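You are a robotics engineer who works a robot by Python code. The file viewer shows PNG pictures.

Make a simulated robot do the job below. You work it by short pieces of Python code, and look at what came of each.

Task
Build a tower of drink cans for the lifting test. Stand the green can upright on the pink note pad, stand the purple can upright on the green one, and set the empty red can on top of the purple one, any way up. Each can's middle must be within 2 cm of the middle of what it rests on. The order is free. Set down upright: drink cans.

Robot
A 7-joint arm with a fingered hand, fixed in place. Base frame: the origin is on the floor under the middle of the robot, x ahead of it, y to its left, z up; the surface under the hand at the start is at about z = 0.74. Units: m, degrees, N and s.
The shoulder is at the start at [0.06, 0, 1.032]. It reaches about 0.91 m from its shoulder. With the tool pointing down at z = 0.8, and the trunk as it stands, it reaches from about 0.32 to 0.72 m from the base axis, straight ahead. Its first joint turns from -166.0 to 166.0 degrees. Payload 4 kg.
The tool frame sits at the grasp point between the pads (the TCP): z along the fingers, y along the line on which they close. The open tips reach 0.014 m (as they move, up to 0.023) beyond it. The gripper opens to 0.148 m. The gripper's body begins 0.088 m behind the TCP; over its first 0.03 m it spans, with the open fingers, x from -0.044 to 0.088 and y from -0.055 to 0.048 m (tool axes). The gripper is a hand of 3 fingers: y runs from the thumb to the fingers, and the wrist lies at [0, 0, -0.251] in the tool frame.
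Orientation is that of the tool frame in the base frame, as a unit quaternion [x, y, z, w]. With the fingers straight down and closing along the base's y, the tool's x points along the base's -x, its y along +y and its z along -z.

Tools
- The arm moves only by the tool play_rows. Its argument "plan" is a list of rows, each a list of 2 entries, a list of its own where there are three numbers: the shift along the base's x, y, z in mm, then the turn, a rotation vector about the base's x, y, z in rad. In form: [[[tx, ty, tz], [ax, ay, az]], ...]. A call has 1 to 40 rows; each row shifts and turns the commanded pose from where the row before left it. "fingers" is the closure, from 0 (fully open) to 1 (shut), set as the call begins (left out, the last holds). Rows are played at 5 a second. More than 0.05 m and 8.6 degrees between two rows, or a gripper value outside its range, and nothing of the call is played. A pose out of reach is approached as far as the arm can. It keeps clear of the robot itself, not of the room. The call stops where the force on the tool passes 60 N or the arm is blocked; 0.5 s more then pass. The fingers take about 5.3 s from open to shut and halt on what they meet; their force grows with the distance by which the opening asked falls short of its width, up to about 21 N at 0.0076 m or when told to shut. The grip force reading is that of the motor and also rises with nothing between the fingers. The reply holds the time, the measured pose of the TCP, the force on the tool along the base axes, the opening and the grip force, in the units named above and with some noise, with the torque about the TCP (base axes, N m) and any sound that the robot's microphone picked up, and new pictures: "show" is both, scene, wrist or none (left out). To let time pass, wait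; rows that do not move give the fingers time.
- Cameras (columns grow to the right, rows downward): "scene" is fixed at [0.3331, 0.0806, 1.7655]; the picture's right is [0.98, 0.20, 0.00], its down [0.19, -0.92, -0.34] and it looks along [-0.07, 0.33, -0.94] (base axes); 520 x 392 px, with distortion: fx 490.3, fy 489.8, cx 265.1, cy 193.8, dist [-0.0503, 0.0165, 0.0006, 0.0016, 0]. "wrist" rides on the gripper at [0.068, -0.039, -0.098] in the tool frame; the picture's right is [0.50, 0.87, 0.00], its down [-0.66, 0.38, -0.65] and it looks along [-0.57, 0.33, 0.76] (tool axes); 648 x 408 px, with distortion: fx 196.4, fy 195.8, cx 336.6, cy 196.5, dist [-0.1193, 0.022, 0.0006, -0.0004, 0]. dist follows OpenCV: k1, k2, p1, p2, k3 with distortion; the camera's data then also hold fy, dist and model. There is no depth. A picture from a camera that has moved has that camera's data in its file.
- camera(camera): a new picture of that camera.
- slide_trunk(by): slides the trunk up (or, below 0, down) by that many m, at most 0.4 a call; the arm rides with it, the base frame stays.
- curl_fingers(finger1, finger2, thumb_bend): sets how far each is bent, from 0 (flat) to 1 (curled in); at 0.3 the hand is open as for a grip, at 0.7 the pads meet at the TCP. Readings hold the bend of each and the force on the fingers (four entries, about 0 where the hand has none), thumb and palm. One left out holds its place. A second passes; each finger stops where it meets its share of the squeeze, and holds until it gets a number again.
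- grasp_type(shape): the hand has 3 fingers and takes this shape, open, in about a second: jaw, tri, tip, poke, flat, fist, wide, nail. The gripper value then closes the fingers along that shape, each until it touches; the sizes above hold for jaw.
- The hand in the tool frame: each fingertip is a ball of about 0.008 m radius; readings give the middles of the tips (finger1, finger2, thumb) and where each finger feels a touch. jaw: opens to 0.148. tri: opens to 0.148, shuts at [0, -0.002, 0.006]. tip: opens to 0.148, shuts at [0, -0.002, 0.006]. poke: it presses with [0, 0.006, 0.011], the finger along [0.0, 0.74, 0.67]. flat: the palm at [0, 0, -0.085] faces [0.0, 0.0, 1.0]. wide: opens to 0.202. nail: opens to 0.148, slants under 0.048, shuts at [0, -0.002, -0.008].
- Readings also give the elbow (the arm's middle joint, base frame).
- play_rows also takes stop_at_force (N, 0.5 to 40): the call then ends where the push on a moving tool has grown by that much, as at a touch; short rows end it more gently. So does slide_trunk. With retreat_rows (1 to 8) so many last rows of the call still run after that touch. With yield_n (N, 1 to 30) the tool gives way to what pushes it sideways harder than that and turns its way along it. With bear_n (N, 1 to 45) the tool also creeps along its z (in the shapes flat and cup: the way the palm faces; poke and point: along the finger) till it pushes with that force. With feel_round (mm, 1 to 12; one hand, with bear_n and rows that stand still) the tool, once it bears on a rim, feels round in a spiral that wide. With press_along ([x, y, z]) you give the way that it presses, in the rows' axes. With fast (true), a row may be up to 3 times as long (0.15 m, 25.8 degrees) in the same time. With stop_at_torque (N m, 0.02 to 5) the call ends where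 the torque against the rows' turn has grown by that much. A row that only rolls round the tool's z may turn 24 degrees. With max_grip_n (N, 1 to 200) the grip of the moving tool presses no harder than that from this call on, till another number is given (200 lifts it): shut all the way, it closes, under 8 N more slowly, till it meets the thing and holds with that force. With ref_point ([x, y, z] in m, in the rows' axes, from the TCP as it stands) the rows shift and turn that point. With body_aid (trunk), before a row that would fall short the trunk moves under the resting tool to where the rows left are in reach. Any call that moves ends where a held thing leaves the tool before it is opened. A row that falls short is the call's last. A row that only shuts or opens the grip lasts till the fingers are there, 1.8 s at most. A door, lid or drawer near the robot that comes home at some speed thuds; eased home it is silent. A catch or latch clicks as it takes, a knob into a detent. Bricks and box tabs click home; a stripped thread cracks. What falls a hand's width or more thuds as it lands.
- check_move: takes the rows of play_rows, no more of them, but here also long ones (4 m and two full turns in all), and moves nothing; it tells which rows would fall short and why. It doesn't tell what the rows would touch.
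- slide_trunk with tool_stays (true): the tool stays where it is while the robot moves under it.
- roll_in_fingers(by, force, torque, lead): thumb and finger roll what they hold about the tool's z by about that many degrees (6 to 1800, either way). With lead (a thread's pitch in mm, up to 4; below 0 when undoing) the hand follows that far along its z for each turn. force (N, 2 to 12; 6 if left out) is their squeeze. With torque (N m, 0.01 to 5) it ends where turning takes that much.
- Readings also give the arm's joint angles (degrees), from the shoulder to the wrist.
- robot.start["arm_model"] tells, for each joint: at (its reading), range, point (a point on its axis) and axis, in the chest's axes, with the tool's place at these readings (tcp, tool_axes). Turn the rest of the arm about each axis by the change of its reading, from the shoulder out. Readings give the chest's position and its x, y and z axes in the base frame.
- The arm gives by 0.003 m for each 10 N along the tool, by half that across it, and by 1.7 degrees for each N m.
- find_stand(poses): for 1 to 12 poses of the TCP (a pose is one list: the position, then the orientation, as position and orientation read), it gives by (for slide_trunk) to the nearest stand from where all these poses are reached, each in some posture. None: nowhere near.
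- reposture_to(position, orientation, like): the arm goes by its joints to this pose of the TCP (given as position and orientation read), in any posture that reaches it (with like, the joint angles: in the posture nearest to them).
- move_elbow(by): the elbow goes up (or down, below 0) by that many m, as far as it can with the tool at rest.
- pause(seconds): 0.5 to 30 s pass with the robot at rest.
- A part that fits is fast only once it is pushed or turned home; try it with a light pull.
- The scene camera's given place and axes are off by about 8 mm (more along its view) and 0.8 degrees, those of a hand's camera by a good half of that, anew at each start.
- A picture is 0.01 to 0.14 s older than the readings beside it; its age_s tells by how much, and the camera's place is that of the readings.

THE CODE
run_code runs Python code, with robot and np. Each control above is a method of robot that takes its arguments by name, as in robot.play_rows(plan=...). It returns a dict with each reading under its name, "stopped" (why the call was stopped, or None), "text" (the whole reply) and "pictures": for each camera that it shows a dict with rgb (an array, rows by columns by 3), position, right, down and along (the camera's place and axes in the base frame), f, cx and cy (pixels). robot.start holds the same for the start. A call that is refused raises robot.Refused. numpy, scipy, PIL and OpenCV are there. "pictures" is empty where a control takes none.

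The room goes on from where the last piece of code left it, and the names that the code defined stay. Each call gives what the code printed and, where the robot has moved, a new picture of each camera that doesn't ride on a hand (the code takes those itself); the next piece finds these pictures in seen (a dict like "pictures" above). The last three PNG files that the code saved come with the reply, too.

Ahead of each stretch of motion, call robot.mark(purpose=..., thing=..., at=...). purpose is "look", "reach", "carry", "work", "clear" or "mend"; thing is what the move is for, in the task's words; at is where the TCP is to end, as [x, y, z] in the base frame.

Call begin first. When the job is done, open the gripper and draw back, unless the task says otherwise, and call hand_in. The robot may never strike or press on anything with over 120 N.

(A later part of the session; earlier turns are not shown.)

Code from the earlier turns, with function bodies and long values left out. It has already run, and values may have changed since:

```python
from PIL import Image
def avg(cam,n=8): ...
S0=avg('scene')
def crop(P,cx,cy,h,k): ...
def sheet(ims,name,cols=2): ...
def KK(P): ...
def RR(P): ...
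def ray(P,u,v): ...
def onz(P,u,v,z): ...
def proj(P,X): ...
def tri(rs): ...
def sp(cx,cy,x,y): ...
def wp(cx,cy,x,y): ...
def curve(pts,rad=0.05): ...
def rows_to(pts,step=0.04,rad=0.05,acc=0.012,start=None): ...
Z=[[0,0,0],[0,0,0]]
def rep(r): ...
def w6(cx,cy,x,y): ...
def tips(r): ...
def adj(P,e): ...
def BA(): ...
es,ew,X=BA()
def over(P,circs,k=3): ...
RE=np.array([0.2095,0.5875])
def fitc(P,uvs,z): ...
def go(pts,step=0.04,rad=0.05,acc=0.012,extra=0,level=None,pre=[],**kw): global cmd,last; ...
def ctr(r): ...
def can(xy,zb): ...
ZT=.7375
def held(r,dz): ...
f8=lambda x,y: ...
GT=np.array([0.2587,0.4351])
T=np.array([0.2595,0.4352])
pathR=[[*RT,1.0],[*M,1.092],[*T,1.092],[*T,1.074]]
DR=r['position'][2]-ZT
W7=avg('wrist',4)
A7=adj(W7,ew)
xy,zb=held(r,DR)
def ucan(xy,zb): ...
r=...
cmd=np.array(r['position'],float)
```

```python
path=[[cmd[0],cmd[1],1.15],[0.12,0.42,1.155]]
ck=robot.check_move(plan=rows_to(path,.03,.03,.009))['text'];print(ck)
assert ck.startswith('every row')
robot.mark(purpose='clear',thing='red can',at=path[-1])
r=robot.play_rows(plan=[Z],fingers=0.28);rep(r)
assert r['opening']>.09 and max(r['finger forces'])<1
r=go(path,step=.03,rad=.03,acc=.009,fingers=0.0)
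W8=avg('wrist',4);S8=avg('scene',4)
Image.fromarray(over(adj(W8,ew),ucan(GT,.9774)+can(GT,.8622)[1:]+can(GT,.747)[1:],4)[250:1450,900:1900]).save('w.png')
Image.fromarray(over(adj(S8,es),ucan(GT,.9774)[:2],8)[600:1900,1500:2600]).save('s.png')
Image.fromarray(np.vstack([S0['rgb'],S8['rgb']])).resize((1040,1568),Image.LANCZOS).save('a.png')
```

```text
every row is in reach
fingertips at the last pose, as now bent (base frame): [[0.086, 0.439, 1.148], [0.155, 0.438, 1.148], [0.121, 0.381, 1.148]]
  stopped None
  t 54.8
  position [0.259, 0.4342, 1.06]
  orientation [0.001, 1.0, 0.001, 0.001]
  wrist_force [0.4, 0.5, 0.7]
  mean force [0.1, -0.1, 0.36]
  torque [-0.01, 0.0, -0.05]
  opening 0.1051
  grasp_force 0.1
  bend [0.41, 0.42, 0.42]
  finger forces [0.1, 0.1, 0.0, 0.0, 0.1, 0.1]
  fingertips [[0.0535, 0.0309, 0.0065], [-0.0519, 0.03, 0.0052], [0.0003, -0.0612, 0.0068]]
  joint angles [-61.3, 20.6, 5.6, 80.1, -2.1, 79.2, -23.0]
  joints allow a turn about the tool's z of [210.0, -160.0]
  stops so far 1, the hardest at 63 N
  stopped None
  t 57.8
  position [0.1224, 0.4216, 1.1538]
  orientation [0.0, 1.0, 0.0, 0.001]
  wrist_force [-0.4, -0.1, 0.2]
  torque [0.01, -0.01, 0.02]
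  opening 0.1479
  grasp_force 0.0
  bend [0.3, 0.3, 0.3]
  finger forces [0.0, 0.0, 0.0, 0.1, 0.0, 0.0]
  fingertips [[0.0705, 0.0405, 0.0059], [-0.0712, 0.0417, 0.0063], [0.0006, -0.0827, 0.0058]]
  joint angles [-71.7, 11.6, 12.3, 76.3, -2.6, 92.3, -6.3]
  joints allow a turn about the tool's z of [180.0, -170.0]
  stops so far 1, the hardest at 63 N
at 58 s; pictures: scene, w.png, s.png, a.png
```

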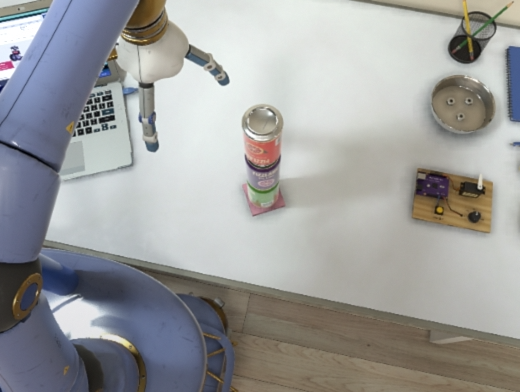

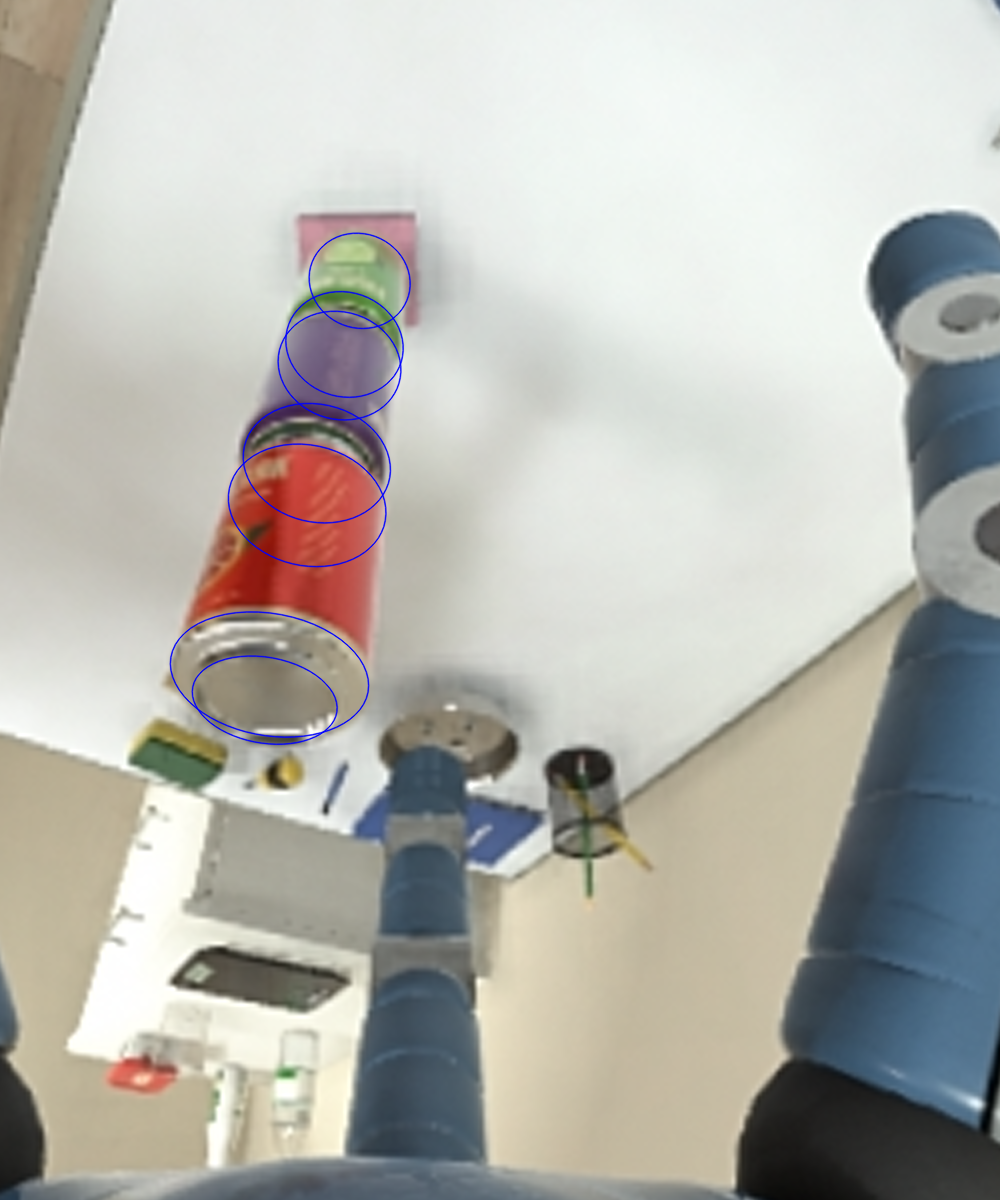

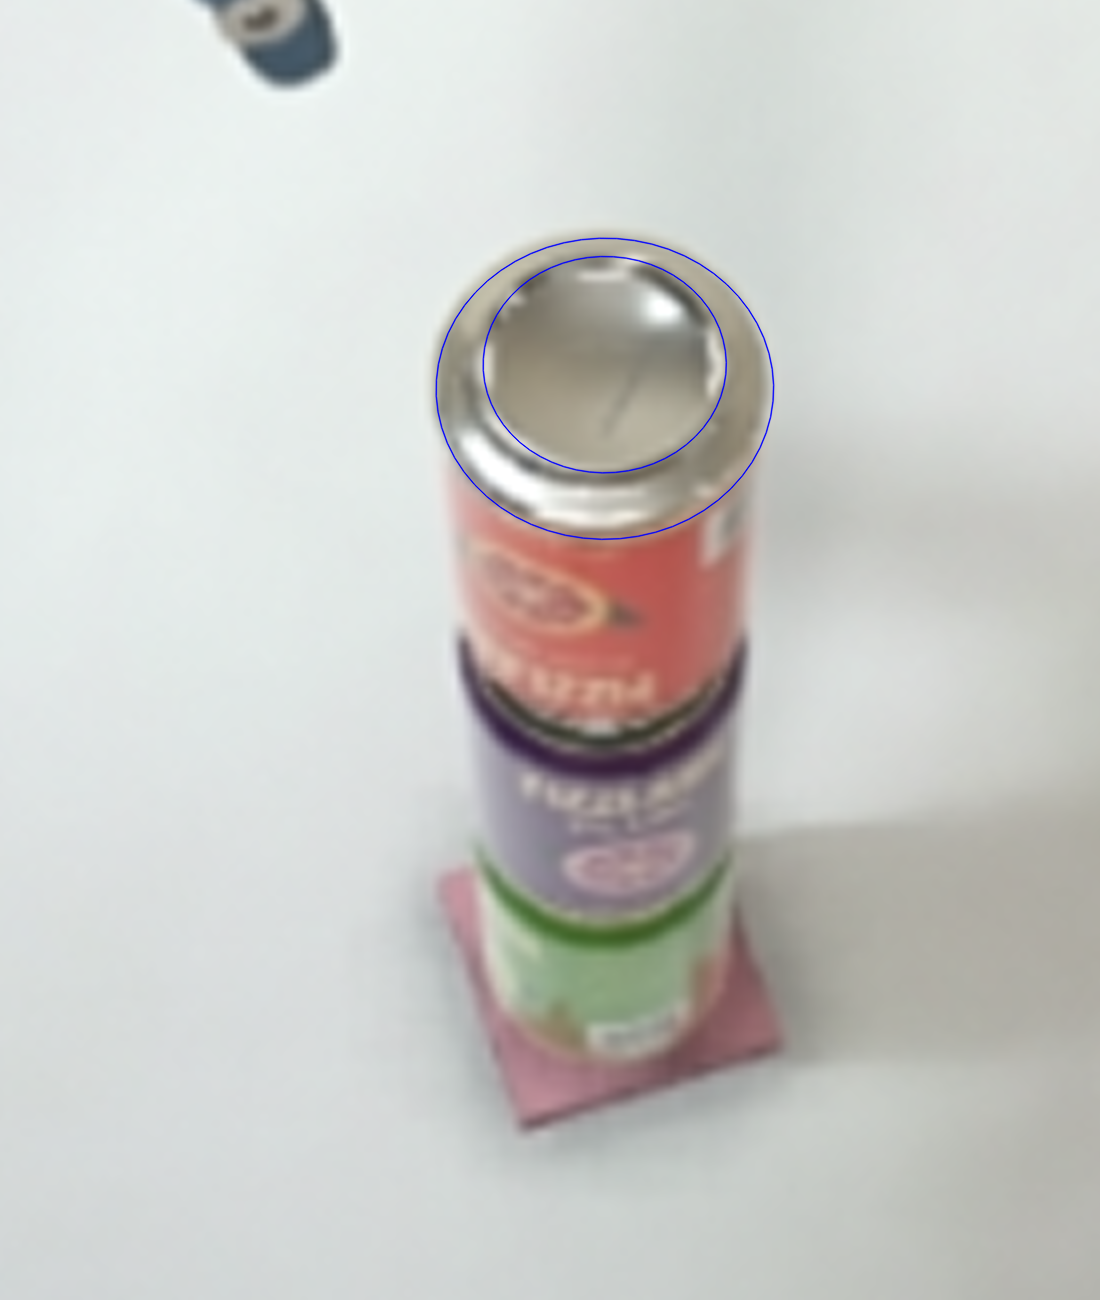

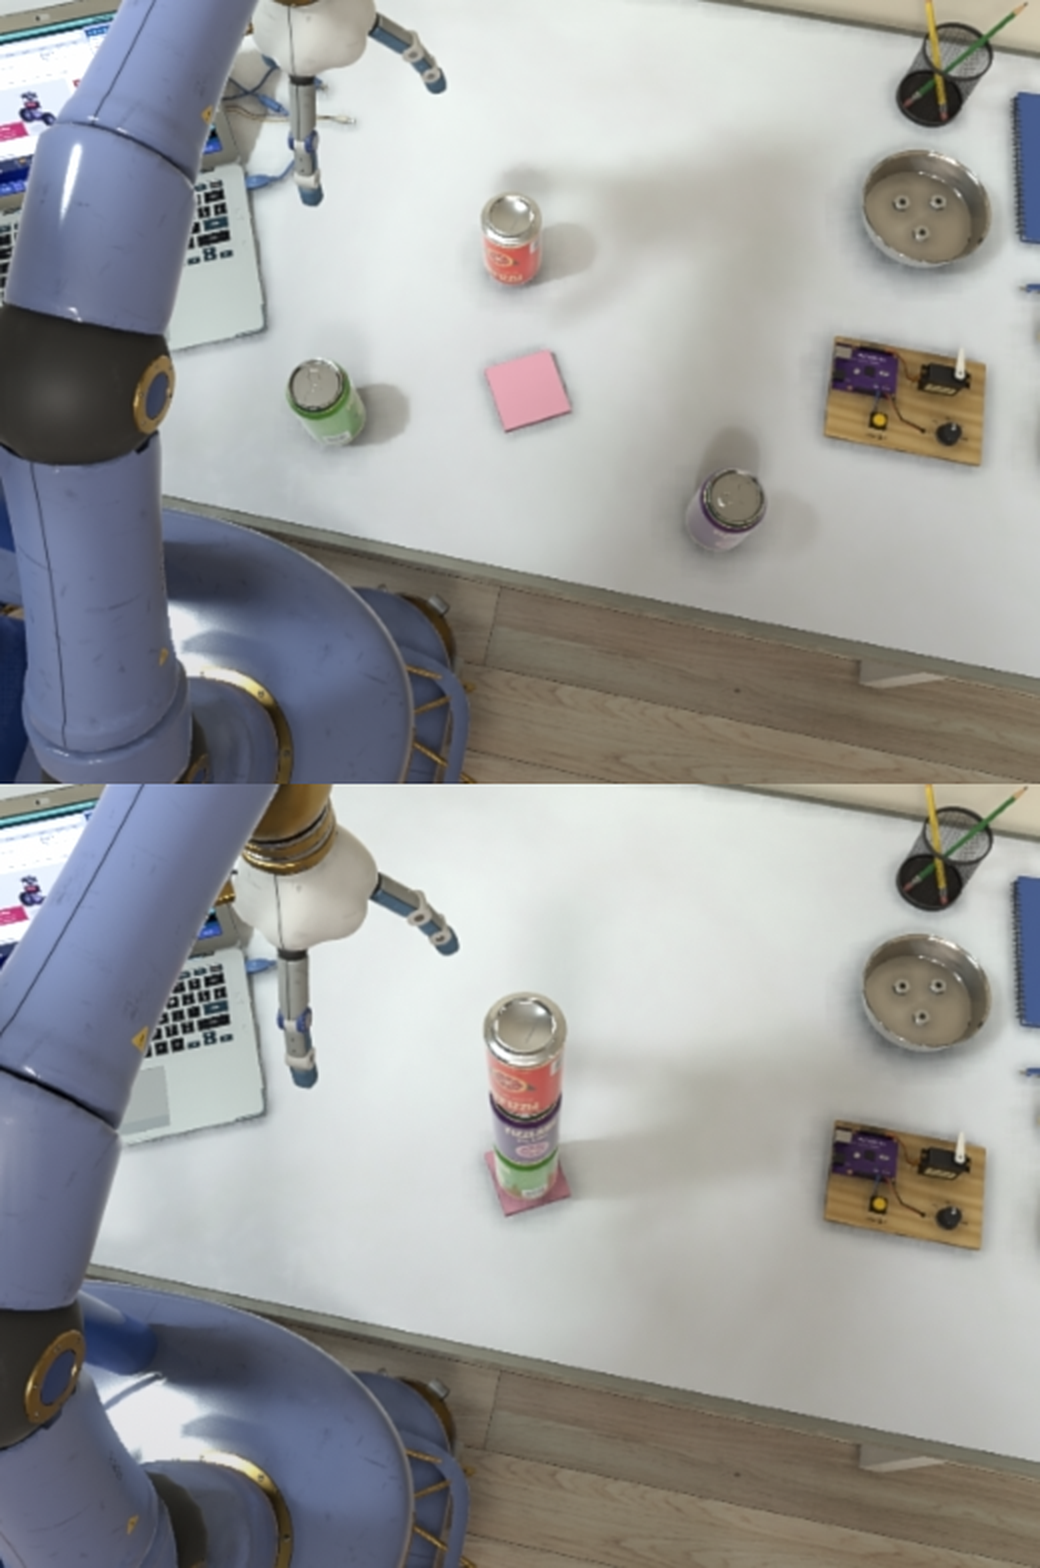

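Request:
hand_in()

```text
Handed in.
```

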